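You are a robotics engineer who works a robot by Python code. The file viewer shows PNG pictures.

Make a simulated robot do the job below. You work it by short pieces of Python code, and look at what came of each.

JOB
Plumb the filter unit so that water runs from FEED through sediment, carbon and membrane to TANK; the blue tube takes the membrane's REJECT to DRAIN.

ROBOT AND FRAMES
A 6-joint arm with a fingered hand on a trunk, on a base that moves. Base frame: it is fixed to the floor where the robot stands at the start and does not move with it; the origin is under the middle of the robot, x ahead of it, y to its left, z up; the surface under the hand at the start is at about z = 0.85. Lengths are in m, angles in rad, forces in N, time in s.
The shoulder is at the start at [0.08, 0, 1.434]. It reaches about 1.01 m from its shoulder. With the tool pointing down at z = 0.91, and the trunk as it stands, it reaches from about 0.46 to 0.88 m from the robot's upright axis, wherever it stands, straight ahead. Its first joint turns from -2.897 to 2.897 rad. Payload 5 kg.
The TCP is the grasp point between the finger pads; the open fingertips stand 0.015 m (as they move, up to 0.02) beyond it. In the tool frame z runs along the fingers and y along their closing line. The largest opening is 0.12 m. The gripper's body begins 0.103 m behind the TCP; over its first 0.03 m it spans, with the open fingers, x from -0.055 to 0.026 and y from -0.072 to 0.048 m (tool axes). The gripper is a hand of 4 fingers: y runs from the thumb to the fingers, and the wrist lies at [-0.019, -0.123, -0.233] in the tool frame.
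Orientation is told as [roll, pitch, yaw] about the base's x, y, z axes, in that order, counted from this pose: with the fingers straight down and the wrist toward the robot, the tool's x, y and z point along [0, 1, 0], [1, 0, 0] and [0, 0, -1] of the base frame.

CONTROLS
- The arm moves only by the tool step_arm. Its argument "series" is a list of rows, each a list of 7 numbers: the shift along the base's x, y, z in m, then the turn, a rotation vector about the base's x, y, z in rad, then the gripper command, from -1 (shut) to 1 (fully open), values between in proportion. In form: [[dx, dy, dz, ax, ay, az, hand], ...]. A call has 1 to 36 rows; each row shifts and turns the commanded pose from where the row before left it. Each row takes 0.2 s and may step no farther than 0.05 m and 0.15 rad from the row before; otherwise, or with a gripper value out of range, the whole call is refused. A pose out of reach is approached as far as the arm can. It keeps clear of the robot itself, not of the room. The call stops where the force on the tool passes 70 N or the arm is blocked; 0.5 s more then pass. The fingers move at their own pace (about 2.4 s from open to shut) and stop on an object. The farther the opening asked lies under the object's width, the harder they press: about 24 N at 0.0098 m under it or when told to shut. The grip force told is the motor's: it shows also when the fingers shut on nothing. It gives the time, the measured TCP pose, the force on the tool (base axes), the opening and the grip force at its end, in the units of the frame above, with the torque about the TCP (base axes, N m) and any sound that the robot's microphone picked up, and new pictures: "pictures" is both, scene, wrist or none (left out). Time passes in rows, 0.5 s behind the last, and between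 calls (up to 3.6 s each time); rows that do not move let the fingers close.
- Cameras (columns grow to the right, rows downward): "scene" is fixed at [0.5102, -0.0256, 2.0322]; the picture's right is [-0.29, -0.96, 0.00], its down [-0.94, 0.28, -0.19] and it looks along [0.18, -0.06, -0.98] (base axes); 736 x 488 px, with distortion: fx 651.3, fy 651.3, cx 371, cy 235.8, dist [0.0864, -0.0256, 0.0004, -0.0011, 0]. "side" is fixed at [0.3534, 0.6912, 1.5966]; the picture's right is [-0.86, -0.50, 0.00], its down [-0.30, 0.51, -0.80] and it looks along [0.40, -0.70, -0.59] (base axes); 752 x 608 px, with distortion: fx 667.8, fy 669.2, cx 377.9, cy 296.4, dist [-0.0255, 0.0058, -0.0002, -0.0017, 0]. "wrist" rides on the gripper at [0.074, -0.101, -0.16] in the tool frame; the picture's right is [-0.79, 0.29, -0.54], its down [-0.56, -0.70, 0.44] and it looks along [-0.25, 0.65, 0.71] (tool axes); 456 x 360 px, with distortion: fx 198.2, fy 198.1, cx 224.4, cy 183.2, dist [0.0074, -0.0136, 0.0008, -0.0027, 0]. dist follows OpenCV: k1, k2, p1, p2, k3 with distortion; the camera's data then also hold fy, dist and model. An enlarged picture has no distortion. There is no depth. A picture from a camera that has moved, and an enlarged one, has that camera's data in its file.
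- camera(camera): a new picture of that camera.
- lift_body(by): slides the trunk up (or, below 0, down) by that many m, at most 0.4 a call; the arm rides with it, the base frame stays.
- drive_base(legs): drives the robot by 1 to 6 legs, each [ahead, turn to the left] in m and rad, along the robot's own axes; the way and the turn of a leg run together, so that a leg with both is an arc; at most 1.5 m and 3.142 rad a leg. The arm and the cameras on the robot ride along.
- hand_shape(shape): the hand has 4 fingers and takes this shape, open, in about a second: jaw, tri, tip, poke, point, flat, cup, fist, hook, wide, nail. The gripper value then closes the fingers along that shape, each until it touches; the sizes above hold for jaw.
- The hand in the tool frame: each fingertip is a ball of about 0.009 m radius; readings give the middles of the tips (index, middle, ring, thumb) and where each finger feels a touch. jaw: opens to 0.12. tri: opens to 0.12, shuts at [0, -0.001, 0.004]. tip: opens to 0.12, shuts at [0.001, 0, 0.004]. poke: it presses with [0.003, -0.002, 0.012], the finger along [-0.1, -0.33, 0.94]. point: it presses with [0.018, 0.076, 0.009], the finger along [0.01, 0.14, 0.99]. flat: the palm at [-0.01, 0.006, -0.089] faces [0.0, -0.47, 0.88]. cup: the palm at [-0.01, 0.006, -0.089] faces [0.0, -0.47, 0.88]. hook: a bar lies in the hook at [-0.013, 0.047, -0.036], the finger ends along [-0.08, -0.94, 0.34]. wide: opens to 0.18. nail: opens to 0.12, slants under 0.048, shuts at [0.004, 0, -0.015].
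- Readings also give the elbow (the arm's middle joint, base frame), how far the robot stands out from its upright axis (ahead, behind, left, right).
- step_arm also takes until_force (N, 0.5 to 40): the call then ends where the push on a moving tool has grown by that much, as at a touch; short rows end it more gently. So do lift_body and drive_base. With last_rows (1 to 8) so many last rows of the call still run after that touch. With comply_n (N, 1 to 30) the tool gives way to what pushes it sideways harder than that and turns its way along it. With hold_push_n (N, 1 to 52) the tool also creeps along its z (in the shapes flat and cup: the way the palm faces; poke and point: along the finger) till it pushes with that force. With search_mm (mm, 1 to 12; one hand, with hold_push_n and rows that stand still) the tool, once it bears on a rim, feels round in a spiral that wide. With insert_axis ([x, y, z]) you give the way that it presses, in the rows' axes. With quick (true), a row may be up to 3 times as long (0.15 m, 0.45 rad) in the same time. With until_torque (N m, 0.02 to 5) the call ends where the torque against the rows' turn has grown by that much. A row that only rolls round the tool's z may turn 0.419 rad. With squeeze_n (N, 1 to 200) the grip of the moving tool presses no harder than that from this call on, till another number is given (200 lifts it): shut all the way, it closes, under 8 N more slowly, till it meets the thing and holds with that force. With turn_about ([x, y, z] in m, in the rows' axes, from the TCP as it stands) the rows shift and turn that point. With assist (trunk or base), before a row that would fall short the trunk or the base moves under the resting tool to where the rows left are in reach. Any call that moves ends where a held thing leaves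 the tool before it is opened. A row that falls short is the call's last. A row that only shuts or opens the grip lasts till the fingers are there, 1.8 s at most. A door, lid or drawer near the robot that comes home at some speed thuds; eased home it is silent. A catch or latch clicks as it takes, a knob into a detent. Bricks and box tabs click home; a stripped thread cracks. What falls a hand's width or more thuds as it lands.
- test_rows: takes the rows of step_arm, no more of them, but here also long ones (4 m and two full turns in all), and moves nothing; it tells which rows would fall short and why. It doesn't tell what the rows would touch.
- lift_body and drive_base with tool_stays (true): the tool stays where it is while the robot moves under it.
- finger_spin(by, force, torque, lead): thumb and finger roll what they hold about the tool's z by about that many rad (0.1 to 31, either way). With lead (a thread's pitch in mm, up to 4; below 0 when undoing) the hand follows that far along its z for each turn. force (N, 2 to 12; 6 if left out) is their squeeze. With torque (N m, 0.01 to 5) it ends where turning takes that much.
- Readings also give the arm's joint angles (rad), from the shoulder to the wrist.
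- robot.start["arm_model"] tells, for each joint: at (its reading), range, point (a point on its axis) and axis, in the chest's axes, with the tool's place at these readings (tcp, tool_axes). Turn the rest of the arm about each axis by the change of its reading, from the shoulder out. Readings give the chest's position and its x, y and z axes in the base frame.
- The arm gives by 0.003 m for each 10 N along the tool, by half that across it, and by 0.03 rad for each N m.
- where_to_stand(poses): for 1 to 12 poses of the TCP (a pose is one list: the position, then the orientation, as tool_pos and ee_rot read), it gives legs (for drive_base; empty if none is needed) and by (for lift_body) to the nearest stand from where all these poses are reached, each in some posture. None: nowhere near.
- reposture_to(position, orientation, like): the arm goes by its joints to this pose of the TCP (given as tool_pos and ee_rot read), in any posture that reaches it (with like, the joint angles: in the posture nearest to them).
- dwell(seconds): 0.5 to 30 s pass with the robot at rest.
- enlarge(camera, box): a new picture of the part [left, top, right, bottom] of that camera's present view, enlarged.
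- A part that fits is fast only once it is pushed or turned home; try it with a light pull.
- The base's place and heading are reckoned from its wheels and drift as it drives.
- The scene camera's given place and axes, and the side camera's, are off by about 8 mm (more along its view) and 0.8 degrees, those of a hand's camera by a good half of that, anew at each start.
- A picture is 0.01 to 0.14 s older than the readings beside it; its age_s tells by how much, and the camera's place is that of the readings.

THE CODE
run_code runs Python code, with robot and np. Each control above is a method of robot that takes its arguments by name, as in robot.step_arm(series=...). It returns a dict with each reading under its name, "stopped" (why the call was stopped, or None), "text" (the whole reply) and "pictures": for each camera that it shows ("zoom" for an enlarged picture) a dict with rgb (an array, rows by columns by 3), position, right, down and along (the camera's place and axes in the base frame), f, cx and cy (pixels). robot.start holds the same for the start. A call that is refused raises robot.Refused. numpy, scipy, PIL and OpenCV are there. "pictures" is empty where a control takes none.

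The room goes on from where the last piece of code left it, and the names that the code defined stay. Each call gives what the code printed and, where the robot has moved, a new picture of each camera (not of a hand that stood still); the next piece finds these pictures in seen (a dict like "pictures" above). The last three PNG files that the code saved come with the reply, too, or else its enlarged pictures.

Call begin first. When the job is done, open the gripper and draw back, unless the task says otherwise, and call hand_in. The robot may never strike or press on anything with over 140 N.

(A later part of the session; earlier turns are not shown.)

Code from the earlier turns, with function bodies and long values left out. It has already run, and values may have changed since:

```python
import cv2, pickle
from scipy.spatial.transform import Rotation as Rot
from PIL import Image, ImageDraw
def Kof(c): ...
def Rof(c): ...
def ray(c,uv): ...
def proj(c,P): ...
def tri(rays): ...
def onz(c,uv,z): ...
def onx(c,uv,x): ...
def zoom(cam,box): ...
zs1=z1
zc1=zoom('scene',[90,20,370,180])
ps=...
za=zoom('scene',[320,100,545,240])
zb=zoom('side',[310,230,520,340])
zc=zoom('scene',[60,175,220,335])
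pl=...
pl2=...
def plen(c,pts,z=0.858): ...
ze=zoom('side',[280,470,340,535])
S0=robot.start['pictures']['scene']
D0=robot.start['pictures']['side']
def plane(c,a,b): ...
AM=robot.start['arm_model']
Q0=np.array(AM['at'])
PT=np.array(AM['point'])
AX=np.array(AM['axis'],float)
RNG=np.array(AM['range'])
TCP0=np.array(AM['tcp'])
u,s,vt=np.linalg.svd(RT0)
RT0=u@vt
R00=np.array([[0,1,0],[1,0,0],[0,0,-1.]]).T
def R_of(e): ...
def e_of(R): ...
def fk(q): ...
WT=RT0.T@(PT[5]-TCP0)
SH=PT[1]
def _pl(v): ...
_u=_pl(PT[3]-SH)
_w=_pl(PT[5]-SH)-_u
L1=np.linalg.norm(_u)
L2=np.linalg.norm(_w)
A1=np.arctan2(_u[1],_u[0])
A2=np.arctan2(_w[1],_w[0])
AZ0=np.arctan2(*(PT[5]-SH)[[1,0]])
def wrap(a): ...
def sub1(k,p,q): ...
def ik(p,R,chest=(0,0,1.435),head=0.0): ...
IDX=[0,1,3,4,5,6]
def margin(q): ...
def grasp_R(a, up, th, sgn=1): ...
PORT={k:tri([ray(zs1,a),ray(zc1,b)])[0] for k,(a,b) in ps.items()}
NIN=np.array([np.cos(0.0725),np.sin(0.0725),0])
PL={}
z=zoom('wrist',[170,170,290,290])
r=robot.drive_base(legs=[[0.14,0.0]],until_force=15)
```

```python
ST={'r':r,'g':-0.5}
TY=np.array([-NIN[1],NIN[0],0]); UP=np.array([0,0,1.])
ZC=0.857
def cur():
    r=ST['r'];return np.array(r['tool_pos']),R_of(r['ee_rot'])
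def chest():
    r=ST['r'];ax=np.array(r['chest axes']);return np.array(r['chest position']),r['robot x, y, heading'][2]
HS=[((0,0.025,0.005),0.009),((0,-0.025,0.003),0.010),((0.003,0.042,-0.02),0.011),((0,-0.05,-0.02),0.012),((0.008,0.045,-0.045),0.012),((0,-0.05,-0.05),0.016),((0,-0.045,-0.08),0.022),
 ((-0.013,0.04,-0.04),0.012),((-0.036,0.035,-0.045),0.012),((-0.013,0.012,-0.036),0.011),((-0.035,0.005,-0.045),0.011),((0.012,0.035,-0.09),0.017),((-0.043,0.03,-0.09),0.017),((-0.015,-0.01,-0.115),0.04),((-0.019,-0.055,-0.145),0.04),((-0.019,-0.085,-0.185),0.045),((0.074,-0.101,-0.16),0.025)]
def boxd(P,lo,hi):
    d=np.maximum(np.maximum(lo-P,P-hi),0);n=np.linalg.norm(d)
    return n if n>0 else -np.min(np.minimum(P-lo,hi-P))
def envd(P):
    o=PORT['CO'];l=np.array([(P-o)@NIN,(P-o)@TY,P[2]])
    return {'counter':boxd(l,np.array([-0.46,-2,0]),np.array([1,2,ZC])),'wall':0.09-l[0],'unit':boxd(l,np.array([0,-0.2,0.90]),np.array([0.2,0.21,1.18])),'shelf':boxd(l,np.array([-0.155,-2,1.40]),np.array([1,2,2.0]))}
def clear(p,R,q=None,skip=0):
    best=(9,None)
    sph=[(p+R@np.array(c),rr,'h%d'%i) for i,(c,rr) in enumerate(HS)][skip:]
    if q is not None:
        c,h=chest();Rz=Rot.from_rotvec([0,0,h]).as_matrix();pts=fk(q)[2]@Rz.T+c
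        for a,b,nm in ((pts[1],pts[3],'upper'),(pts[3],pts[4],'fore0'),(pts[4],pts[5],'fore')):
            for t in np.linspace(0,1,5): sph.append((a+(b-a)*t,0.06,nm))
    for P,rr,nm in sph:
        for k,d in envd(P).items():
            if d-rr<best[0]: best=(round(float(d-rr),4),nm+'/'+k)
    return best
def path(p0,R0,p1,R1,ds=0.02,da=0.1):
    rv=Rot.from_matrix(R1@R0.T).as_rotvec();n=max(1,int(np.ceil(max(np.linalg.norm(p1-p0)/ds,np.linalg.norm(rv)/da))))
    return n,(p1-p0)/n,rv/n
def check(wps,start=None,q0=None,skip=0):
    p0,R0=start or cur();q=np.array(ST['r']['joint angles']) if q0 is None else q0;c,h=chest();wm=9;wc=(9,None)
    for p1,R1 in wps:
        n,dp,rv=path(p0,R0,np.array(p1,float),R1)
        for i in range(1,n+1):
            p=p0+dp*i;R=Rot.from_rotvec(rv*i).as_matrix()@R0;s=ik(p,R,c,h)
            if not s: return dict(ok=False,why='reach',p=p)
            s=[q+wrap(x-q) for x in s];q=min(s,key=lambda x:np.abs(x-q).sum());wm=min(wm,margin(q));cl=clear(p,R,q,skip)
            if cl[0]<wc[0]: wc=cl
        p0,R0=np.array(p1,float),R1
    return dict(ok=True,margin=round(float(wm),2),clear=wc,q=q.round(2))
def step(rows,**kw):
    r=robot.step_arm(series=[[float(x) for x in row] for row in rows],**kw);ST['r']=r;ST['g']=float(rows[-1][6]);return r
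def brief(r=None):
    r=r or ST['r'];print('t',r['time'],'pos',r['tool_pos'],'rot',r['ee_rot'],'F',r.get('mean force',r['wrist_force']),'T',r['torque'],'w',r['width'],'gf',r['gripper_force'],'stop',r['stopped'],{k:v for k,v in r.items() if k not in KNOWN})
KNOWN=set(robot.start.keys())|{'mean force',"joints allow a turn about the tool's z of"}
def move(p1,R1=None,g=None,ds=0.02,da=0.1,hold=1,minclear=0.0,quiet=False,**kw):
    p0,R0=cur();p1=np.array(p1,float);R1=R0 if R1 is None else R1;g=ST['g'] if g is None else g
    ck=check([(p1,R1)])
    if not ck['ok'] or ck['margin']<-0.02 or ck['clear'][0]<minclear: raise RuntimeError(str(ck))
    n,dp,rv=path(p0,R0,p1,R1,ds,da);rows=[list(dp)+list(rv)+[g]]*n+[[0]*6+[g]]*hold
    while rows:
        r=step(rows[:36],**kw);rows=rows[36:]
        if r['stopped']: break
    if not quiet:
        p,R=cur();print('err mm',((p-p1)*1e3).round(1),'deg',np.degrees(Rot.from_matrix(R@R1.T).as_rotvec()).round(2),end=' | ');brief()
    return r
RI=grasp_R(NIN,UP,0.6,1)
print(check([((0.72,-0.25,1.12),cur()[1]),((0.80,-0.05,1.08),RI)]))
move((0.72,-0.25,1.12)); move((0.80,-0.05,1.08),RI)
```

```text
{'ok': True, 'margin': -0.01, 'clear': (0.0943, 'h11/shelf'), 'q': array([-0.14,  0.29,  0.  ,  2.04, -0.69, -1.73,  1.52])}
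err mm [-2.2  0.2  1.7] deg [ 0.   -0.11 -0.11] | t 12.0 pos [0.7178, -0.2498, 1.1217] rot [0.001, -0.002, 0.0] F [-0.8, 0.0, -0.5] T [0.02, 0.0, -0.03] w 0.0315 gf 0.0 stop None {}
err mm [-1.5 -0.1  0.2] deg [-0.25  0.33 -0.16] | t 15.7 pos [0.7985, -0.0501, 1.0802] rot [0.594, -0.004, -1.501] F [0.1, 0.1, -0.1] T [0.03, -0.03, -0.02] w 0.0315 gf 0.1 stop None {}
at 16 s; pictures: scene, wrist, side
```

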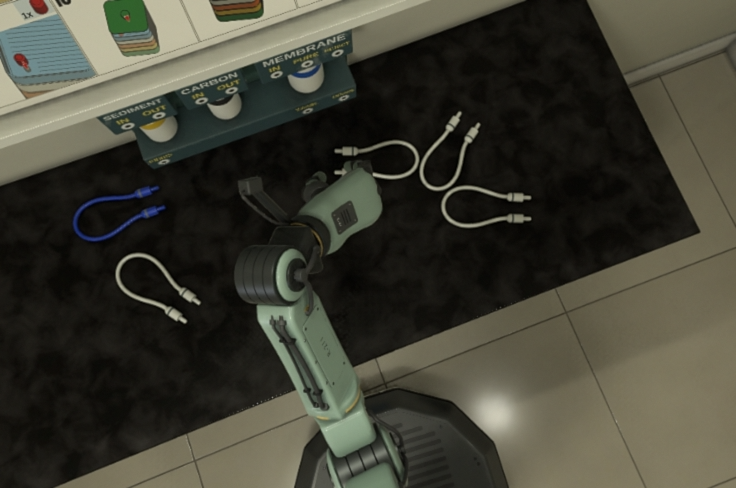

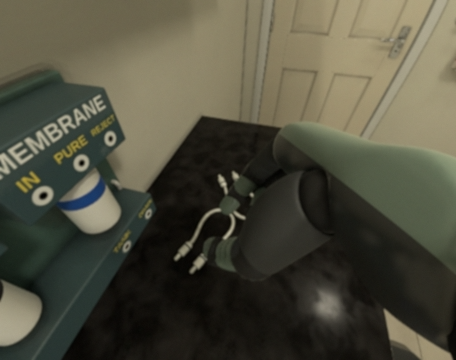

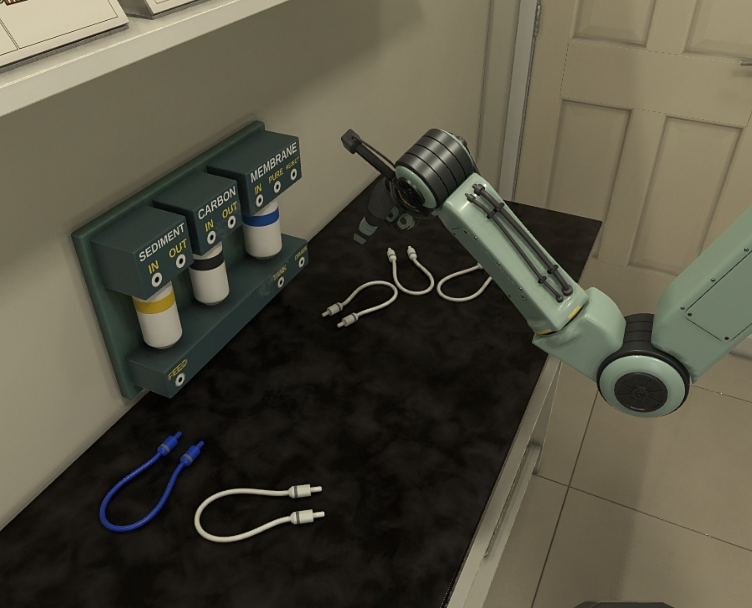

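```python
CAM0={'scene':S0,'side':D0}
SZ={'scene':(736,488),'side':(752,608),'wrist':(456,360)}
def getcam(cam):
    return robot.camera(camera=cam)['pictures'][cam]
def zoom_at(cam,c,P,half):
    uv=proj(c,P);d=(np.array(P)-c['position'])@c['along'];W,H=SZ[cam]
    hx=max(half*c['f']/d,W/12.);hy=hx*H/W
    x0=np.clip(uv[0]-hx,0,W-2*hx);y0=np.clip(uv[1]-hy,0,H-2*hy)
    return zoom(cam,[x0,y0,x0+2*hx,y0+2*hy])
def find_ports(z):
    im=z['rgb'].astype(np.float32);L=cv2.GaussianBlur(im.min(2),(0,0),0.8)
    out=[]
    for th in np.linspace(50,200,11):
        cs,hi=cv2.findContours((L>th).astype(np.uint8),cv2.RETR_CCOMP,cv2.CHAIN_APPROX_NONE)
        for i,cn in enumerate(cs):
            par=hi[0][i][3]
            if par<0 or len(cn)<10 or len(cs[par])<24: continue
            eo=cv2.fitEllipse(cs[par]);ei=cv2.fitEllipse(cn)
            ao=cv2.contourArea(cs[par]);ai=cv2.contourArea(cn)
            if not 0.95<ao/(np.pi*eo[1][0]*eo[1][1]/4)<1.03 or not 0.07<ai/ao<0.33: continue
            if np.hypot(*np.subtract(eo[0],ei[0]))>0.08*max(eo[1]): continue
            out.append((*(0.5*(np.array(ei[0])+eo[0])),max(eo[1])))
    res=[]
    for o in out:
        for g_ in res:
            if np.hypot(g_[0][0]-o[0],g_[0][1]-o[1])<4: g_.append(o);break
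        else: res.append([o])
    return [np.median(g_,0) for g_ in res if len(g_)>=2]
OBS=[]
def norm_uv(z,uv): return np.array([(uv[0]-z['cx'])/z['f'],(uv[1]-z['cy'])/z['f']])
def observe_ports(cam,names=None,save=None):
    c=getcam(cam);p,R=cur();got=[]
    for k in names or PORT:
        P=PORT[k];d=(P-c['position'])@c['along']
        if d<0.05: continue
        uv=proj(c,P)
        if not(12<uv[0]<SZ[cam][0]-12 and 12<uv[1]<SZ[cam][1]-12): continue
        z=zoom_at(cam,c,P,0.035);pu=proj(z,P);dia=0.02*z['f']/d
        cand=[o for o in find_ports(z) if np.hypot(*(o[:2]-pu))<dia*0.9 and 0.6<o[2]/dia<1.6]
        if cand:
            o=min(cand,key=lambda o:np.hypot(*(o[:2]-pu)))
            OBS.append(dict(cam=cam,k=k,n=norm_uv(z,o),pos=np.array(z['position']),R=Rof(z),tp=p,tR=R,f=z['f']));got.append((k,((o[:2]-pu)/dia*20).round(1).tolist(),round(o[2]/dia*20,1)))
    print(cam,got)
for cam in ('scene','side','wrist'): observe_ports(cam)
```

```text
scene [('FEED', [3.1, 2.7], np.float64(19.4)), ('SI', [3.6, 2.8], np.float64(19.4)), ('SO', [3.6, 3.1], np.float64(19.1)), ('CI', [3.5, 3.3], np.float64(18.8)), ('CO', [2.9, 3.3], np.float64(18.6)), ('MI', [3.1, 3.3], np.float64(18.4)), ('MP', [2.9, 3.4], np.float64(18.3)), ('MR', [2.6, 3.8], np.float64(18.4)), ('TANK', [2.8, 2.8], np.float64(18.8)), ('DRAIN', [2.3, 3.1], np.float64(18.8))]
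side [('FEED', [-3.8, -1.0], np.float64(19.5)), ('SI', [-4.6, -1.6], np.float64(18.8)), ('SO', [-4.1, -1.8], np.float64(18.8)), ('CI', [-3.9, -1.4], np.float64(18.8)), ('CO', [-4.3, -1.4], np.float64(18.8)), ('MI', [-4.2, -0.9], np.float64(18.8)), ('MP', [-3.7, -1.8], np.float64(18.8)), ('MR', [-3.8, -1.3], np.float64(18.8)), ('TANK', [-3.5, -1.0], np.float64(18.9)), ('DRAIN', [-3.9, -0.5], np.float64(18.8))]
wrist [('MI', [-7.6, 5.3], np.float64(22.1)), ('MP', [-6.7, 3.7], np.float64(19.2)), ('MR', [-6.1, 3.7], np.float64(19.2)), ('TANK', [-4.9, 5.9], np.float64(21.3)), ('DRAIN', [-5.0, 5.5], np.float64(20.0))]
at 16 s; pictures: 053_zoom.png, 054_zoom.png, 055_zoom.png
```

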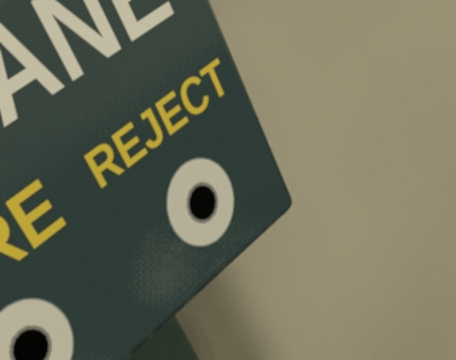

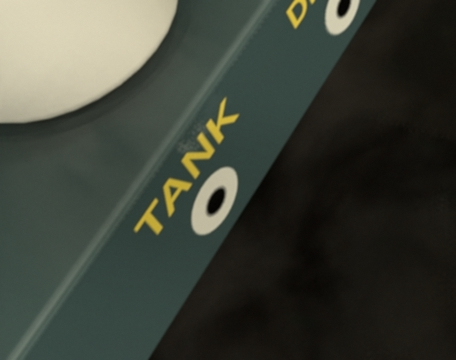

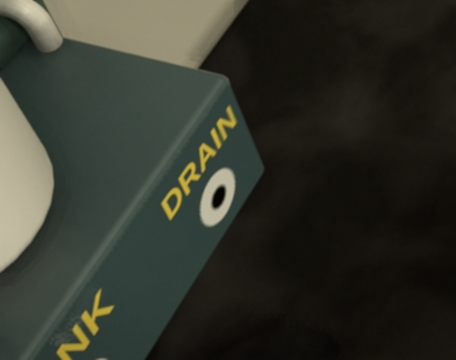

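```python
views=[((0.86,0.08,1.08),RI),((0.84,0.17,1.00),RI),((0.80,0.20,1.02),R_of([0.4,-0.3,-0.7])),((0.82,0.05,1.05),R_of([0.0,-0.6,0.0])),((0.84,-0.10,1.00),R_of([0.0,-0.5,0.3])),((0.85,-0.10,0.97),R_of([0.5,-0.4,-0.8])),((0.88,-0.06,0.96),RI)]
print(check(views))
for p,R in views:
    move(p,R,hold=3,minclear=0.03); observe_ports('wrist')
```

```text
{'ok': True, 'margin': 0.25, 'clear': (0.08, 'h0/unit'), 'q': array([-0.1 ,  0.34,  0.  ,  1.57, -0.68, -1.38,  1.75])}
err mm [ 0.7 -0.5 -0.9] deg [-0.03 -0.4   0.25] | t 17.9 pos [0.8607, 0.0795, 1.0791] rot [0.607, -0.001, -1.494] F [0.34, 0.42, -0.16] T [0.02, 0.0, 0.0] w 0.0315 gf 0.1 stop None {}
wrist [('SO', [-9.5, 7.7], np.float64(27.3)), ('CI', [-7.0, 4.9], np.float64(20.4)), ('CO', [-6.6, 3.8], np.float64(19.4)), ('MI', [-5.9, 3.2], np.float64(19.3)), ('MP', [-5.4, 1.9], np.float64(19.9)), ('MR', [-5.5, 2.2], np.float64(20.2)), ('TANK', [-4.6, 4.0], np.float64(19.4)), ('DRAIN', [-5.0, 3.9], np.float64(19.3))]
err mm [-0.4  0.6  1.2] deg [-0.    0.06  0.13] | t 20.0 pos [0.8396, 0.1706, 1.0012] rot [0.599, 0.0, -1.496] F [-0.24, 0.58, -0.19] T [0.02, -0.04, 0.01] w 0.0315 gf 0.1 stop None {}
wrist [('FEED', [-6.2, 8.5], np.float64(23.0)), ('SO', [-8.9, 2.6], np.float64(21.7)), ('CI', [-6.8, 2.2], np.float64(22.0)), ('CO', [-6.6, 1.7], np.float64(22.3)), ('MI', [-6.2, 2.4], np.float64(23.0)), ('MP', [-5.9, 1.2], np.float64(23.5)), ('MR', [-5.9, 1.8], np.float64(23.7)), ('TANK', [-5.2, 3.9], np.float64(19.6)), ('DRAIN', [-5.8, 4.2], np.float64(20.0))]
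err mm [ 1.6  1.8 -0.2] deg [ 0.02  0.28 -0.34] | t 22.5 pos [0.8016, 0.2018, 1.0198] rot [0.397, -0.296, -0.705] F [0.02, -0.03, 0.01] T [-0.03, 0.03, 0.03] w 0.0315 gf 0.0 stop None {}
wrist [('FEED', [-8.1, 1.2], np.float64(20.8)), ('SI', [-8.1, -3.5], np.float64(20.7)), ('SO', [-6.4, -3.0], np.float64(20.3)), ('CI', [-5.5, -1.8], np.float64(20.4)), ('CO', [-5.2, -1.6], np.float64(20.7)), ('MI', [-5.2, -0.4], np.float64(20.9)), ('MP', [-4.2, -0.9], np.float64(21.1)), ('MR', [-4.7, -0.3], np.float64(21.4))]
err mm [-2.1 -1.2 -0.3] deg [ 0.14 -0.11  0.1 ] | t 24.8 pos [0.8179, 0.0488, 1.0497] rot [0.003, -0.602, 0.0] F [0.02, 0.2, 0.26] T [0.06, -0.04, -0.04] w 0.0315 gf 0.1 stop None {}
wrist [('FEED', [-11.3, -3.5], np.float64(22.4)), ('SI', [-10.1, -7.1], np.float64(22.9)), ('SO', [-8.8, -6.0], np.float64(21.5)), ('CI', [-7.8, -4.2], np.float64(19.7)), ('CO', [-7.3, -3.9], np.float64(19.0))]
err mm [ 0.4 -0.5  0.8] deg [0.03 0.07 0.2 ] | t 27.1 pos [0.8404, -0.1005, 1.0008] rot [0.001, -0.499, 0.303] F [0.1, -0.16, -0.08] T [0.0, -0.01, -0.01] w 0.0315 gf 0.1 stop None {}
wrist [('FEED', [-9.0, -5.6], np.float64(21.4)), ('SO', [-7.6, -6.7], np.float64(22.7)), ('CI', [-6.8, -4.6], np.float64(21.8)), ('CO', [-6.5, -4.1], np.float64(21.2)), ('MI', [-6.3, -2.0], np.float64(20.2)), ('MP', [-5.4, -2.3], np.float64(19.8)), ('TANK', [-5.6, -1.6], np.float64(19.1)), ('DRAIN', [-5.8, -1.1], np.float64(19.0))]
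err mm [ 2.1 -0.3  0. ] deg [-0.32 -0.09 -0.3 ] | t 29.8 pos [0.8521, -0.1003, 0.97] rot [0.497, -0.405, -0.804] F [0.08, -0.6, 0.05] T [-0.03, 0.0, -0.01] w 0.0315 gf 0.0 stop None {}
wrist [('MI', [-10.6, 0.1], np.float64(26.9)), ('MP', [-8.6, -0.3], np.float64(23.5)), ('MR', [-7.7, 0.8], np.float64(22.0)), ('TANK', [-8.5, 3.9], np.float64(21.2)), ('DRAIN', [-7.6, 4.1], np.float64(19.3))]
err mm [-1.5 -0.3 -0.6] deg [-0.11 -0.12  0.25] | t 32.1 pos [0.8785, -0.0603, 0.9594] rot [0.602, -0.002, -1.494] F [0.08, -0.17, 0.0] T [0.03, 0.01, 0.0] w 0.0315 gf 0.1 stop None {}
wrist [('MP', [-8.8, 0.4], np.float64(26.2)), ('MR', [-7.3, 0.9], np.float64(25.1)), ('TANK', [-6.2, 5.4], np.float64(20.6)), ('DRAIN', [-6.0, 4.6], np.float64(19.4))]
at 32 s; pictures: scene, wrist, side, 124_zoom.png, 125_zoom.png, 126_zoom.png
```

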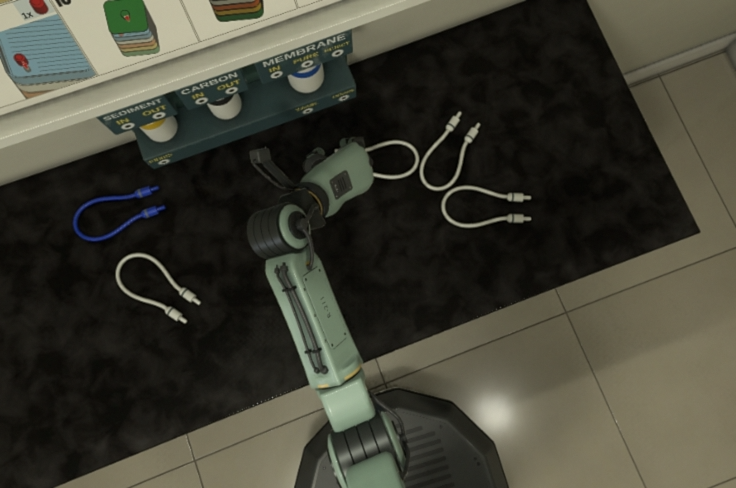

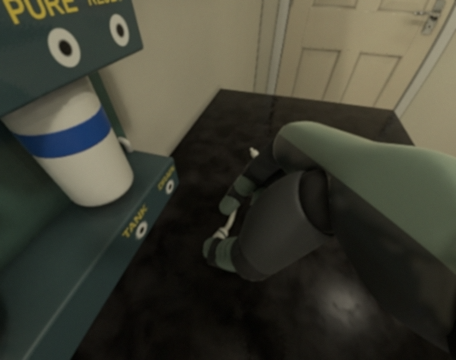

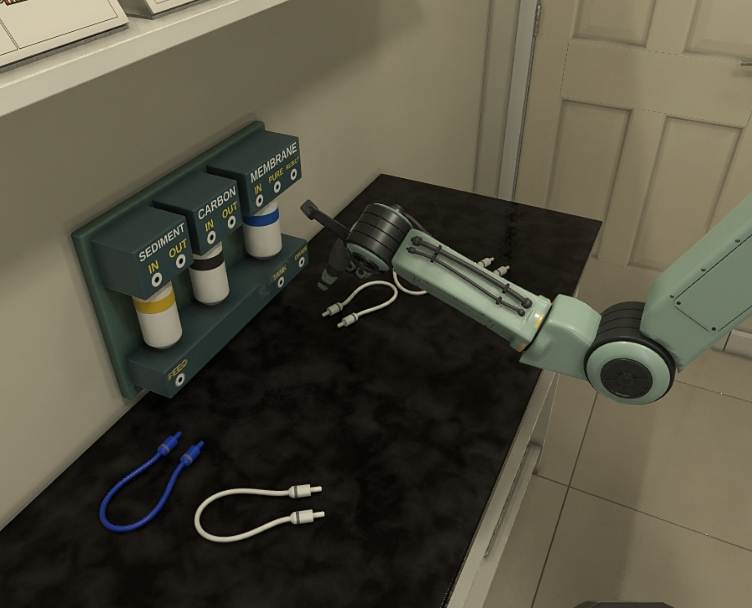

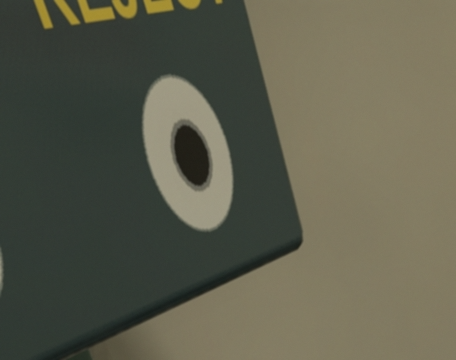

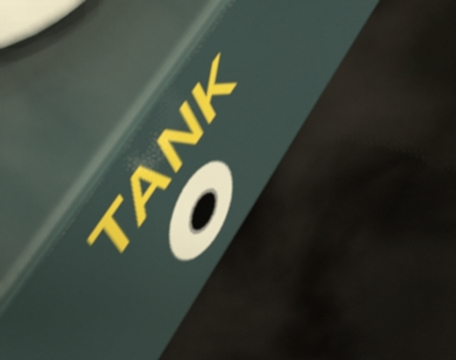

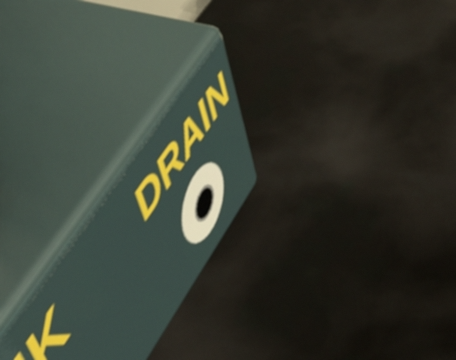

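```python
from scipy.optimize import least_squares
names=list(PORT);PORT0={k:v.copy() for k,v in PORT.items()}
def corr(pos,R,x):  # correction in camera axes
    dR=Rot.from_rotvec(x[3:6]).as_matrix();return pos+R.T@x[:3],dR@R
EXTRA=[]
for k,(a,b) in list(pl.items()):
    EXTRA.append([('scene',norm_uv(za,a)),('side',norm_uv(zb,b))])
EXTRA.append([('scene',norm_uv(zc,(544,388))),('side',norm_uv(ze,(481,174)))])
EXTRA.append([('scene',norm_uv(zc,(503,445))),('side',norm_uv(ze,(508,408)))])
def ba(obs,sig_view=(0.0003,0.001)):
    vk=[];
    for o in obs:
        if o['cam']=='wrist':
            key=tuple(o['pos'].round(4))
            if key not in vk: vk.append(key)
            o['v']=vk.index(key)
    nv=len(vk);ne=len(EXTRA)
    def unpack(x): return {'wrist':x[:6],'scene':x[6:12],'side':x[12:18]},x[18:48].reshape(10,3),x[48:48+6*nv].reshape(nv,6),x[48+6*nv:-1].reshape(ne,2),x[-1]
    def f(x):
        C,P,V,E,zc_=unpack(x);r_=[]
        for o in obs:
            xx=C[o['cam']]+(V[o['v']] if o['cam']=='wrist' else 0);pos,R=corr(o['pos'],o['R'],xx);q=R@(P[names.index(o['k'])]-pos)
            r_+=list((q[:2]/q[2]-o['n'])*q[2]/0.0002)
        for e,pt in zip(EXTRA,E):
            for cam,n in e:
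                pos,R=corr(np.array(CAM0[cam]['position']),Rof(CAM0[cam]),C[cam]);q=R@(np.r_[pt,zc_]-pos);r_+=list((q[:2]/q[2]-n)*q[2]/0.001)
        r_+=list(C['wrist'][:3]/0.005)+list(C['wrist'][3:]/0.008)
        for cam in('scene','side'): r_+=list(C[cam][:3]/0.01)+list(C[cam][3:]/0.014)
        r_+=list((V[:,:3]/sig_view[0]).ravel())+list((V[:,3:]/sig_view[1]).ravel())
        return np.array(r_)
    x0=np.r_[np.zeros(18),np.array([PORT0[k] for k in names]).ravel(),np.zeros(6*nv),np.tile([0.8,0],ne),0.86]
    s=least_squares(f,x0,x_scale=0.01,loss='soft_l1',f_scale=2)
    res=f(s.x);print('rms mm',np.sqrt(np.mean(res[:2*len(obs)]**2))*0.2,'extra',res[2*len(obs):2*len(obs)+4*ne].round(1))
    sd=np.sqrt(np.diag(np.linalg.inv(s.jac.T@s.jac)));print('sd',sd[:21]*1e3)
    return unpack(s.x)
CC,PP,VV,EE,ZP=ba(OBS)
print(CC);print(VV*1e3);print('plug z',ZP)
for k,P in zip(names,PP): print(k,P,((P-PORT0[k])*1e3).round(1))
fit=np.polyfit(PP[:,1],PP[:,0],1);print(fit,(PP[:,0]-np.polyval(fit,PP[:,1]))*1e3)
```

```text
rms mm 0.05962130421062939 extra [ 0.1 -0.2  0.1  0.3 -0.1 -0.3  0.3  0.3 -0.  -0.1  0.1  0.1  0.1  0.  -0.1  0.1 -0.1  0.2 -0.1 -0.3 -0.   0.2 -0.1 -0.2  0.2  0.5 -0.5 -0.4  0.3  0.3 -0.4
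 -0. ]
sd [1.1821 1.2328 1.842  1.1137 1.2645 1.3038 1.5795 1.5521 2.7621 1.2631 1.3767 1.5984 1.7684 1.888  2.2341 1.1432 1.5174 1.5292 1.3072 0.4514 2.205 ]
{'wrist': array([-0.0011,  0.0025,  0.0071,  0.0005,  0.0008, -0.0023]), 'scene': array([-0.0058, -0.002 , -0.0052,  0.0001,  0.0005,  0.005 ]), 'side': array([-0.0008,  0.0064,  0.0046,  0.0012,  0.0015,  0.0008])}
[[-0.3231  0.1277 -0.1356  0.0528  1.0533  0.0725]
 [ 0.1811  0.5479 -0.0216  0.6687  0.0029  0.3887]
 [ 0.05   -0.5507 -0.2261  0.4657 -0.8718 -0.8382]
 [-0.3884  0.0094  0.2371 -0.6533  0.3398  1.3897]
 [ 0.1433  0.0625 -0.0849  0.3706  0.032  -0.6809]
 [-0.0154 -0.018  -0.484  -0.3648  0.3774  0.4582]
 [ 0.1319 -0.5626  0.3671 -1.226  -0.352  -1.0323]
 [ 0.1339  0.264   0.3676  0.5468 -0.5316  0.2588]]
plug z 0.8545426042259251
FEED [0.953  0.2305 0.9225] [ 1.   6.6 -3.7]
SI [0.9531 0.2293 1.0972] [ 1.5  6.8 -3.9]
SO [0.957  0.1816 1.0971] [ 1.6  6.4 -4.2]
CI [0.9624 0.115  1.097 ] [ 2.4  6.  -5.3]
CO [0.9662 0.0672 1.0969] [ 3.   6.1 -5.6]
MI [ 0.972  -0.0052  1.097 ] [ 4.   5.4 -7. ]
MP [ 0.9761 -0.0549  1.0969] [ 4.   4.9 -6.3]
MR [ 0.9802 -0.1046  1.0969] [ 4.5  4.7 -7.2]
TANK [ 0.9747 -0.0379  0.9225] [ 3.8  5.  -6.8]
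DRAIN [ 0.9805 -0.1073  0.9224] [ 4.6  4.8 -7.9]
[-0.0811  0.9717] [ 0.0169 -0.0147  0.0201  0.0232 -0.0011 -0.076  -0.0259  0.0028 -0.0347  0.0895]
at 32 s; pictures: none, as the robot has not moved
```

```python
PORT={k:P.copy() for k,P in zip(names,PP)}
yaw=-np.arctan(fit[0]);NIN=np.array([np.cos(yaw),np.sin(yaw),0]);TY=np.array([-NIN[1],NIN[0],0]);ZC=0.848
RI=grasp_R(NIN,UP,0.6,1)
def fix(c,cam):
    c=dict(c);pos,R=corr(np.array(c['position']),Rof(c),CC[cam]);c['position']=pos;c['right'],c['down'],c['along']=R;c['cam']=cam;return c
def cam_now(cam):
    return fix(getcam(cam),cam) if cam=='wrist' else fix(CAM0[cam],cam)
def look(cam,P,half=0.035):
    return fix(zoom_at(cam,cam_now(cam),P,half),cam)
def basis(a):
    u=np.cross(a,[0,0,1.] if abs(a[2])<0.9 else [1.,0,0]);u/=np.linalg.norm(u);return u,np.cross(a,u)
def sil(z,tip,a,smax=0.039):
    # silhouette points (s, radial vector) and outward 3D directions
    v=tip-a*0.02-z['position'];v/=np.linalg.norm(v);n=np.cross(a,v);n/=np.linalg.norm(n);m=np.cross(n,a);out=[]
    m=m*np.sign(m@v)   # radial direction away from the camera
    c=a@v
    for s_,r_ in [(s_,0.0032) for s_ in np.arange(0.002,0.0145,0.001)]+[(s_,0.0075) for s_ in np.arange(0.016,smax,0.001) if not 0.031<s_<0.037]:
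        for sg in(1,-1): out.append((s_,sg*n*r_,sg*n))
    mm=-m*np.sign(c) if abs(c)>1e-6 else m
    ap=a-v*c;ap/=np.linalg.norm(ap)
    mm=m*np.sign(m@ap) if abs(m@ap)>1e-6 else m
    for s_,r_,angs in((0.0,0.0022,np.linspace(-0.8,0.8,7)),(0.015,0.0075,np.r_[-1.2,-1.05,-0.9,-0.75,-0.6,0.6,0.75,0.9,1.05,1.2])):
        for t in angs:
            rad=mm*np.cos(t)+n*np.sin(t);tan=-mm*np.sin(t)+n*np.cos(t);o=np.cross(tan,v);o/=np.linalg.norm(o);o*=np.sign(o@ap) or 1
            out.append((s_,rad*r_,o))
    keep=[]
    for s_,rv,o in out:
        if s_<0.015 and c>0:  # stem hidden by the body?
            P=-a*s_+rv;tt=(0.015-s_)/c;Q=P-v*tt+a*0.015
            tt2=np.linspace(0,0.024/c,12)[:,None];QQ=Q-v*tt2;QQ=QQ-np.outer(QQ@a,a)
            if np.linalg.norm(QQ,axis=1).min()<0.0082: continue
        if s_<0.015 and c<0:
            P=-a*s_+rv;Q=P+v*(0.015-s_)/(-c)+a*0.015
            if np.linalg.norm(Q)<0.008: continue
        keep.append((s_,rv,o))
    return np.array([k[0] for k in keep]),np.array([k[1] for k in keep]),np.array([k[2] for k in keep])
def plugness(z,blue):
    im=z['rgb'].astype(np.float32)
    if blue: L=np.clip(im[...,2]-0.5*(im[...,0]+im[...,1]),0,60)*3
    else: L=np.clip(im[...,0]-3*np.clip(im[...,1]-im[...,0],0,None),0,170)
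    return cv2.GaussianBlur(L,(0,0),0.9)
from scipy.ndimage import map_coordinates
def finger_caps():
    p,R=cur();ft=np.array(ST['r']['fingertips']);caps=[]
    caps.append((p+R@ft[0],p+R@(ft[0]+[0.002,0.016,-0.02]),0.0100))
    caps.append((p+R@ft[3],p+R@(ft[3]+[0,-0.022,-0.02]),0.0115))
    caps.append((p+R@(ft[3]+[0,-0.022,-0.02]),p+R@np.array([0,-0.048,-0.055]),0.0135))
    return caps
def hidden(z,P,caps):
    o=z['position'];h=np.zeros(len(P),bool)
    for A,B,rr in caps:
        for t in np.linspace(0,1,7):
            C=A+(B-A)*t;V=P-o;L=np.linalg.norm(V,axis=1);V=V/L[:,None];tt=V@(C-o)
            h|=(np.linalg.norm(np.cross(C-o,V),axis=1)<rr)&(tt<L+0.002)
    return h
def fit_plug(zs,tip,a,blue=False,caps=(),wins=(0.004,0.003,0.002,0.0012,0.0008,0.0008),flat=None,prior=None,verbose=True):
    tip=np.array(tip,float);a=np.array(a,float);a/=np.linalg.norm(a);Ls=[plugness(z,blue) for z in zs];a0=a.copy();c0=tip-a*0.027
    for w in wins:
        M=[]
        for z,L in zip(zs,Ls):
            s_,rv,o=sil(z,tip,a);P=tip-np.outer(s_,a)+rv;ok=~hidden(z,P,caps);s_,rv,o,P=s_[ok],rv[ok],o[ok],P[ok]
            if len(P)<4: M.append(None);continue
            uv=proj(z,P);nn=proj(z,P+o*0.001)-uv;sc=np.linalg.norm(nn,axis=1);nn/=sc[:,None];k=np.median(sc)*1000
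            t=np.arange(-w*k-1,w*k+1.01,0.5);X=uv[:,0,None]+nn[:,0,None]*t;Y=uv[:,1,None]+nn[:,1,None]*t
            pr=map_coordinates(L,[Y,X],order=1,mode='nearest');gd=pr[:,:-4]-pr[:,4:];gd=gd*(1-0.3*(t[2:-2]/(w*k))**2);j=gd.argmax(1);st=gd.max(1);ok=st>12
            M.append((s_[ok],rv[ok],(uv+nn*t[2:-2][j][:,None])[ok],nn[ok],k))
        u,v=basis(a)
        def pose(x):
            aa=a+u*x[3]+v*x[4];aa/=np.linalg.norm(aa);return tip-a*0.02+x[:3]+aa*0.02,aa
        def f(x):
            t_,aa=pose(x);r_=[]
            for z,m in zip(zs,M):
                if m is None or len(m[0])<3: continue
                r_+=list(((proj(z,t_-np.outer(m[0],aa)+m[1])-m[2])*m[3]).sum(1)/m[4]/0.0002)
            if flat is not None: r_+=[(t_[2]-flat)/0.00005,aa[2]/0.001]*3
            ps_,pa_=prior or (0.01,0.5)
            r_+=list((t_-aa*0.027-c0)/ps_)+list((aa-a0)/pa_)
            return np.array(r_)
        s=least_squares(f,np.zeros(5),x_scale=[1e-3]*3+[0.05]*2,loss='cauchy',f_scale=max(1,w/0.001));tip,a=pose(s.x)
    r_=f(s.x)[:-6]
    if verbose: print('fit n',[0 if m is None else len(m[0]) for m in M],'med mm',round(float(np.median(np.abs(r_))*0.2),2),'inl',round(float(np.mean(np.abs(r_)<2)),2))
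    return tip,a
def draw(z,plugs=(),pts=(),balls=()):
    im=np.ascontiguousarray(z['rgb'].copy())
    for tip,a in plugs:
        s_,rv,o=sil(z,tip,a)
        for q in proj(z,tip-np.outer(s_,a)+rv): cv2.circle(im,tuple(int(round(x)) for x in q),1,(255,0,0),-1)
    for P in pts:
        q=proj(z,P);cv2.drawMarker(im,tuple(int(round(x)) for x in q),(0,255,255),cv2.MARKER_CROSS,9,1)
    for P,rr in balls:
        q=proj(z,P);d=(P-z['position'])@z['along'];cv2.circle(im,tuple(int(round(x)) for x in q),int(rr*z['f']/d),(255,255,0),1)
    return im
def mosaic(ims,name='m.png',h=420):
    Image.fromarray(np.hstack([cv2.resize(i,(int(i.shape[1]*h/i.shape[0]),h),interpolation=cv2.INTER_AREA) for i in ims])).save(name)
p,R=cur();ft=np.array(ST['r']['fingertips']);balls=[(p+R@ft[0],0.009),(p+R@ft[3],0.009)]
mosaic([draw(look(c,p,0.05),balls=balls) for c in('wrist','side','scene')],'m1.png')
ims=[]
for k in('C1','D1','U2'):
    t,b=PL[k];zz=za if k[0]=='C' else zc
    t=onz(fix(zz,'scene'),proj(zz,t),ZP);b=onz(fix(zz,'scene'),proj(zz,b),ZP);a=(t-b)/np.linalg.norm(t-b)
    zs=[look('scene',t-a*0.02)]+([look('side',t-a*0.02)] if k!='C1' else [])
    tip,a=fit_plug(zs,t,a,blue=k[0]=='U',flat=ZP if k=='C1' else None);print(k,tip,a,t);ims+=[draw(z,[(tip,a)]) for z in zs]
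mosaic(ims[:3],'m2.png');mosaic(ims[3:],'m3.png')
```

```text
fit n [75] med mm 0.11 inl 1.0
C1 [ 0.7201 -0.3921  0.8545] [-0.3258 -0.9454  0.    ] [ 0.7204 -0.3928  0.8545]
fit n [73, 77] med mm 0.06 inl 1.0
D1 [0.7027 0.2441 0.8553] [-0.7785 -0.6276 -0.0017] [0.7029 0.2438 0.8545]
fit n [75, 71] med mm 0.12 inl 0.84
U2 [0.8947 0.2634 0.8555] [ 0.081  -0.9967 -0.0017] [0.895  0.2639 0.8545]
at 32 s; pictures: m1.png, m2.png, m3.png
```

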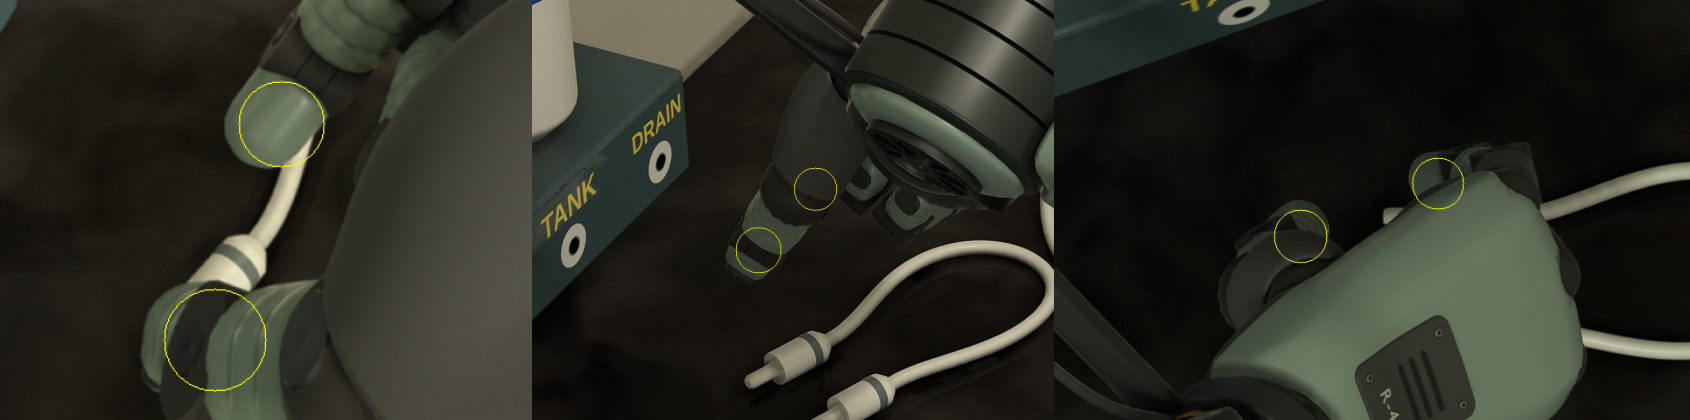

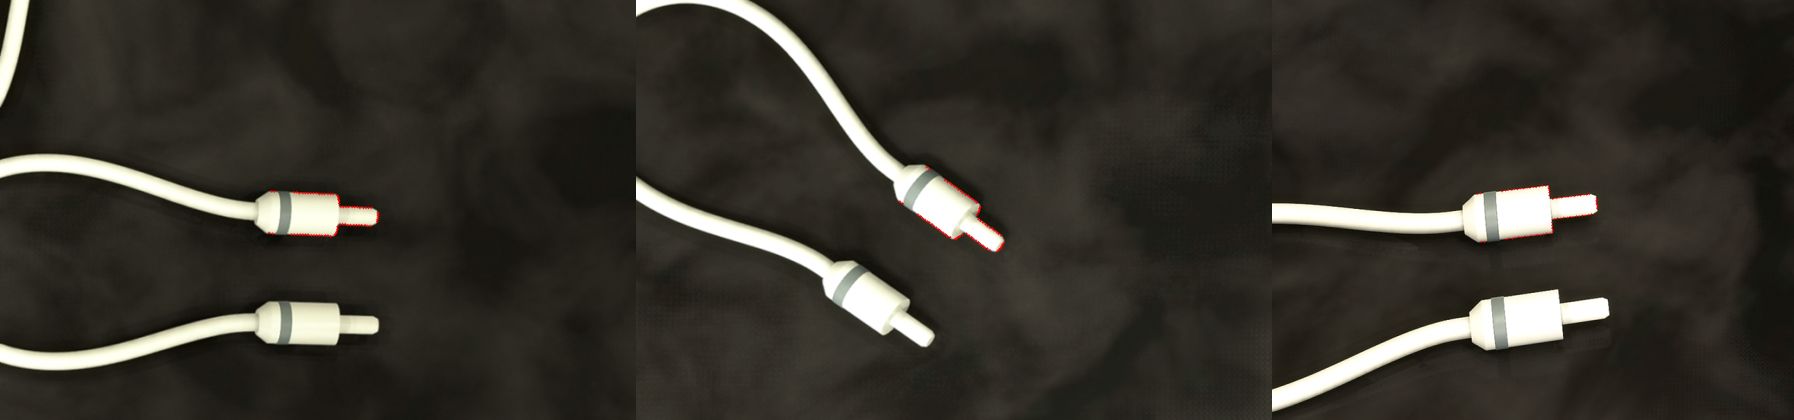

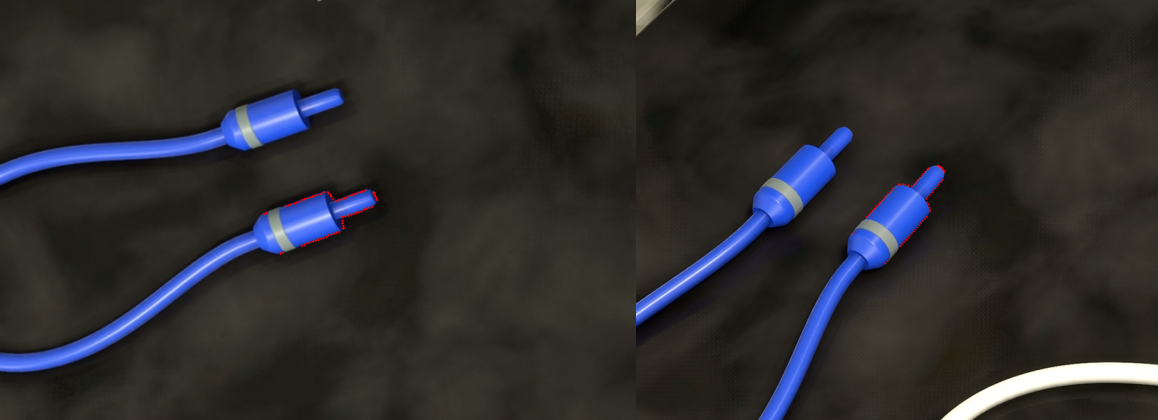

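```python
ZP=0.8552
PC=np.array([0.0002,-0.001,0.0044])
def gw(w): return float(np.clip(-0.5+(w-0.0315)/0.06,-1,1))
PLG={}
for k in PL:
    t,b=PL[k];zz=za if k[0] in 'ABC' else zc
    t=onz(fix(zz,'scene'),proj(zz,t),ZP);b=onz(fix(zz,'scene'),proj(zz,b),ZP);PLG[k]=(t,(t-b)/np.linalg.norm(t-b))
tip,a=PLG['A2'];zs=[look('side',tip-a*0.02)];tip,a=fit_plug(zs,tip,a,flat=ZP);print(tip,a,PLG['A2'])
Rg=grasp_R(a,UP,0.6,1);G=tip-a*0.030;pg=G-Rg@PC
print(check([(pg+UP*0.06,Rg)]),check([(pg+UP*0.06,Rg),(pg+UP*0.002,Rg)],skip=2))
move(pg+UP*0.06,Rg,g=gw(0.028));move(pg+UP*0.02,Rg,hold=3)
print(ST['r']['fingertips'])
p,R=cur();ft=np.array(ST['r']['fingertips']);balls=[(p+R@ft[0],0.009),(p+R@ft[3],0.009)]
zs=[look(c,G+UP*0.015,0.06) for c in('wrist','side','scene')]
mosaic([draw(z,[(tip,a)],balls=balls) for z in zs],'m1.png')
```

```text
fit n [69] med mm 0.06 inl 1.0
[ 0.8713 -0.0549  0.8552] [0.2932 0.956  0.    ] (array([ 0.871 , -0.0552,  0.8552]), array([0.2826, 0.9592, 0.    ]))
{'ok': True, 'margin': 0.7, 'clear': (0.0576, 'h0/counter'), 'q': array([ 0.39,  0.36,  0.  ,  1.43,  0.58, -1.15,  0.06])} {'ok': True, 'margin': 0.7, 'clear': (0.0172, 'h3/counter'), 'q': array([ 0.39,  0.35,  0.  ,  1.26,  0.63, -1.01, -0.05])}
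err mm [ 1.6 -0.1 -1.7] deg [-0.03  0.31 -0.08] | t 35.1 pos [0.8642, -0.0865, 0.917] rot [0.598, 0.005, -0.299] F [-0.3, 0.5, 0.2] T [-0.01, 0.0, 0.01] w 0.0281 gf 0.0 stop None {}
err mm [-0.3  0.9  1. ] deg [-0.03  0.31 -0.08] | t 36.2 pos [0.8623, -0.0855, 0.8797] rot [0.598, 0.005, -0.299] F [-0.11, -0.05, -0.37] T [0.01, -0.01, -0.02] w 0.0281 gf 0.1 stop None {}
[[0.0014, 0.0222, 0.0048], [-0.011, -0.0054, -0.0552], [-0.0331, -0.0092, -0.0658], [0.0004, -0.0234, 0.003]]
at 36 s; pictures: scene, wrist, side, m1.png
```

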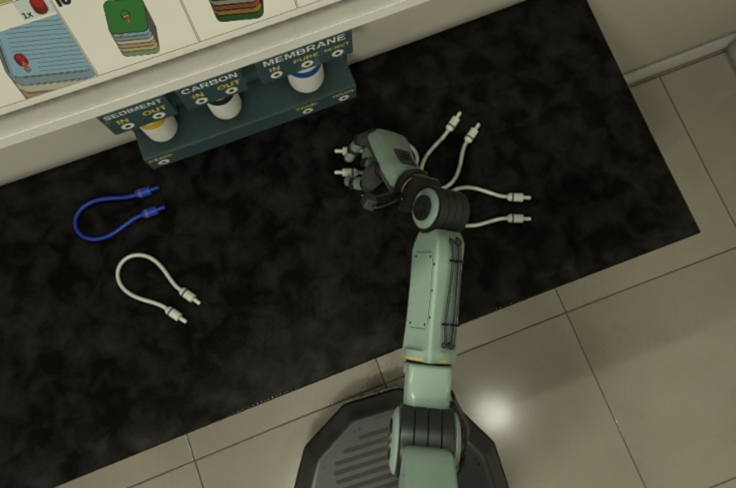

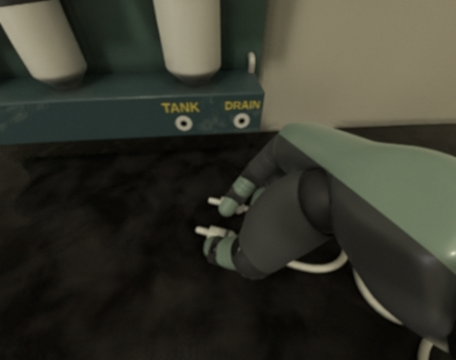

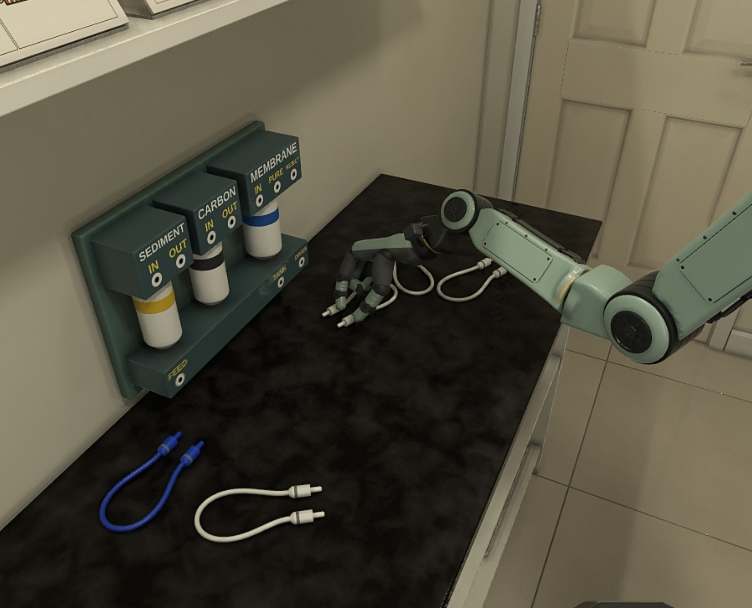

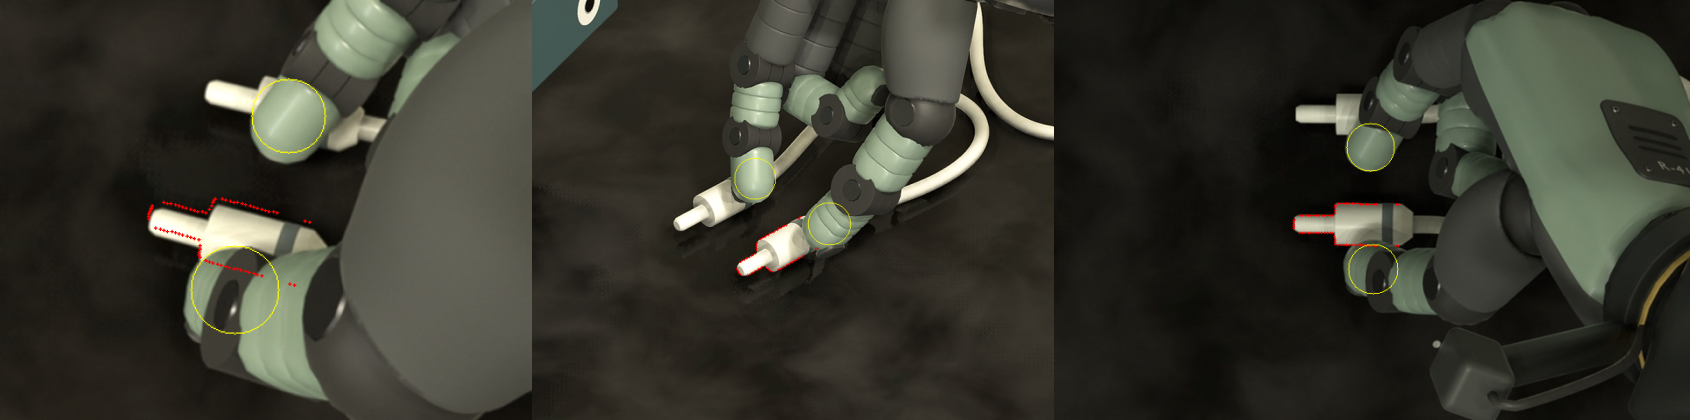

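```python
observe_ports('wrist')
CC2,PP2,VV,EE,ZP2=ba(OBS);print(CC2,ZP2,((PP2-PP)*1e3).mean(0),VV[-1]*1e3)
move(pg+UP*0.012,Rg,g=gw(0.024),hold=2)
r=step([[0,0,-0.002,0,0,0,ST['g']]]*9,until_force=3);brief();print(r['text'])
p,R=cur();print('pinch centre',p+R@PC,'G',G)
ft=np.array(ST['r']['fingertips']);balls=[(p+R@ft[0],0.009),(p+R@ft[3],0.009)];print(balls)
zs=[look(c,G,0.05) for c in('wrist','side','scene')]
mosaic([draw(z,[(tip,a)],balls=balls) for z in zs],'m1.png')
```

```text
wrist [('TANK', [-0.2, -2.5], np.float64(20.1)), ('DRAIN', [1.7, -2.7], np.float64(19.8))]
rms mm 0.06157845924765243 extra [ 0.  -0.2  0.1  0.3 -0.1 -0.3  0.3  0.2 -0.1 -0.1  0.1  0.   0.   0.  -0.1  0.  -0.1  0.2 -0.1 -0.3 -0.   0.1 -0.1 -0.2  0.2  0.5 -0.5 -0.3  0.3  0.3 -0.4
  0. ]
sd [0.5313 0.575  0.8604 1.0922 1.2224 1.2624 1.5204 1.4504 1.9752 1.2494 1.36   1.5661 1.6336 1.3048 1.7558 1.1279 1.4853 1.5059 0.6069 0.4283 0.8791]
{'wrist': array([-0.0007,  0.0018,  0.0059,  0.0009,  0.0002, -0.0023]), 'scene': array([-0.006 , -0.0018, -0.0079,  0.0005,  0.    ,  0.0045]), 'side': array([-0.0007,  0.0053,  0.0022,  0.0017,  0.0009,  0.001 ])} 0.8550419016016835 [-0.3422 -0.0046  0.7932] [-0.1523 -0.748  -0.1727 -1.9039  0.4346  0.0521]
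err mm [ 0.4 -0.3  0.2] deg [ 0.34 -0.46 -0.14] | t 37.3 pos [0.863, -0.0867, 0.8709] rot [0.608, -0.006, -0.3] F [-0.02, -0.07, 0.17] T [0.0, 0.0, 0.01] w 0.0223 gf 0.1 stop None {}
t 38.8 pos [0.8624, -0.0865, 0.8664] rot [0.608, -0.006, -0.3] F [0.0, -0.6, 0.7] T [0.03, 0.05, 0.01] w 0.0224 gf 0.0 stop stopped in row 5: the force on the tool changed by as much as was asked; the commanded pose now lies on the row's line, as far along as the tool got {'touch': [None, None, None, [-0.0074, -0.0226, 0.0154]], 'stopped in row 5': "the force on the tool changed by as much as was asked; the commanded pose now lies on the row's line, as far along as the tool got"}
time: 38.8
tool_pos: [0.8624, -0.0865, 0.8664]
ee_rot: [0.608, -0.006, -0.3]
wrist_force: [0.0, -0.6, 0.7]
torque: [0.03, 0.05, 0.01]
width: 0.0224
gripper_force: 0.0
shape: tip
fingertips: [[0.0012, 0.0202, 0.0048], [-0.0104, -0.0043, -0.0556], [-0.0328, -0.0091, -0.0645], [0.0, -0.0217, 0.0041]]
touch: [-, -, -, [-0.0074, -0.0226, 0.0154]]
joint angles: [0.384, 0.353, 0.0, 1.272, 0.635, -1.014, -0.045]
elbow: [0.3852, -0.0659, 1.0652]
joints allow a turn about the tool's z of: [1.92, -0.873]
trunk travel left (down, up): [-0.714, 0.126]
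robot x, y, heading: [0.142, -0.0003, 0.005]
stands out: [0.771, 0.296, 0.338, 0.338]
chest position: [0.1399, 0.0008, 1.4336]
chest axes: [[1.0, 0.0018, 0.0002], [-0.0018, 1.0, 0.0], [-0.0002, 0.0, 1.0]]
stopped in row 5: the force on the tool changed by as much as was asked; the commanded pose now lies on the row's line, as far along as the tool got
pinch centre [ 0.8623 -0.0837  0.8629] G [ 0.8625 -0.0836  0.8552]
[(array([ 0.8828, -0.0889,  0.8633]), 0.009), (array([ 0.8424, -0.0779,  0.8629]), 0.009)]
at 39 s; pictures: scene, wrist, side, m1.png
```

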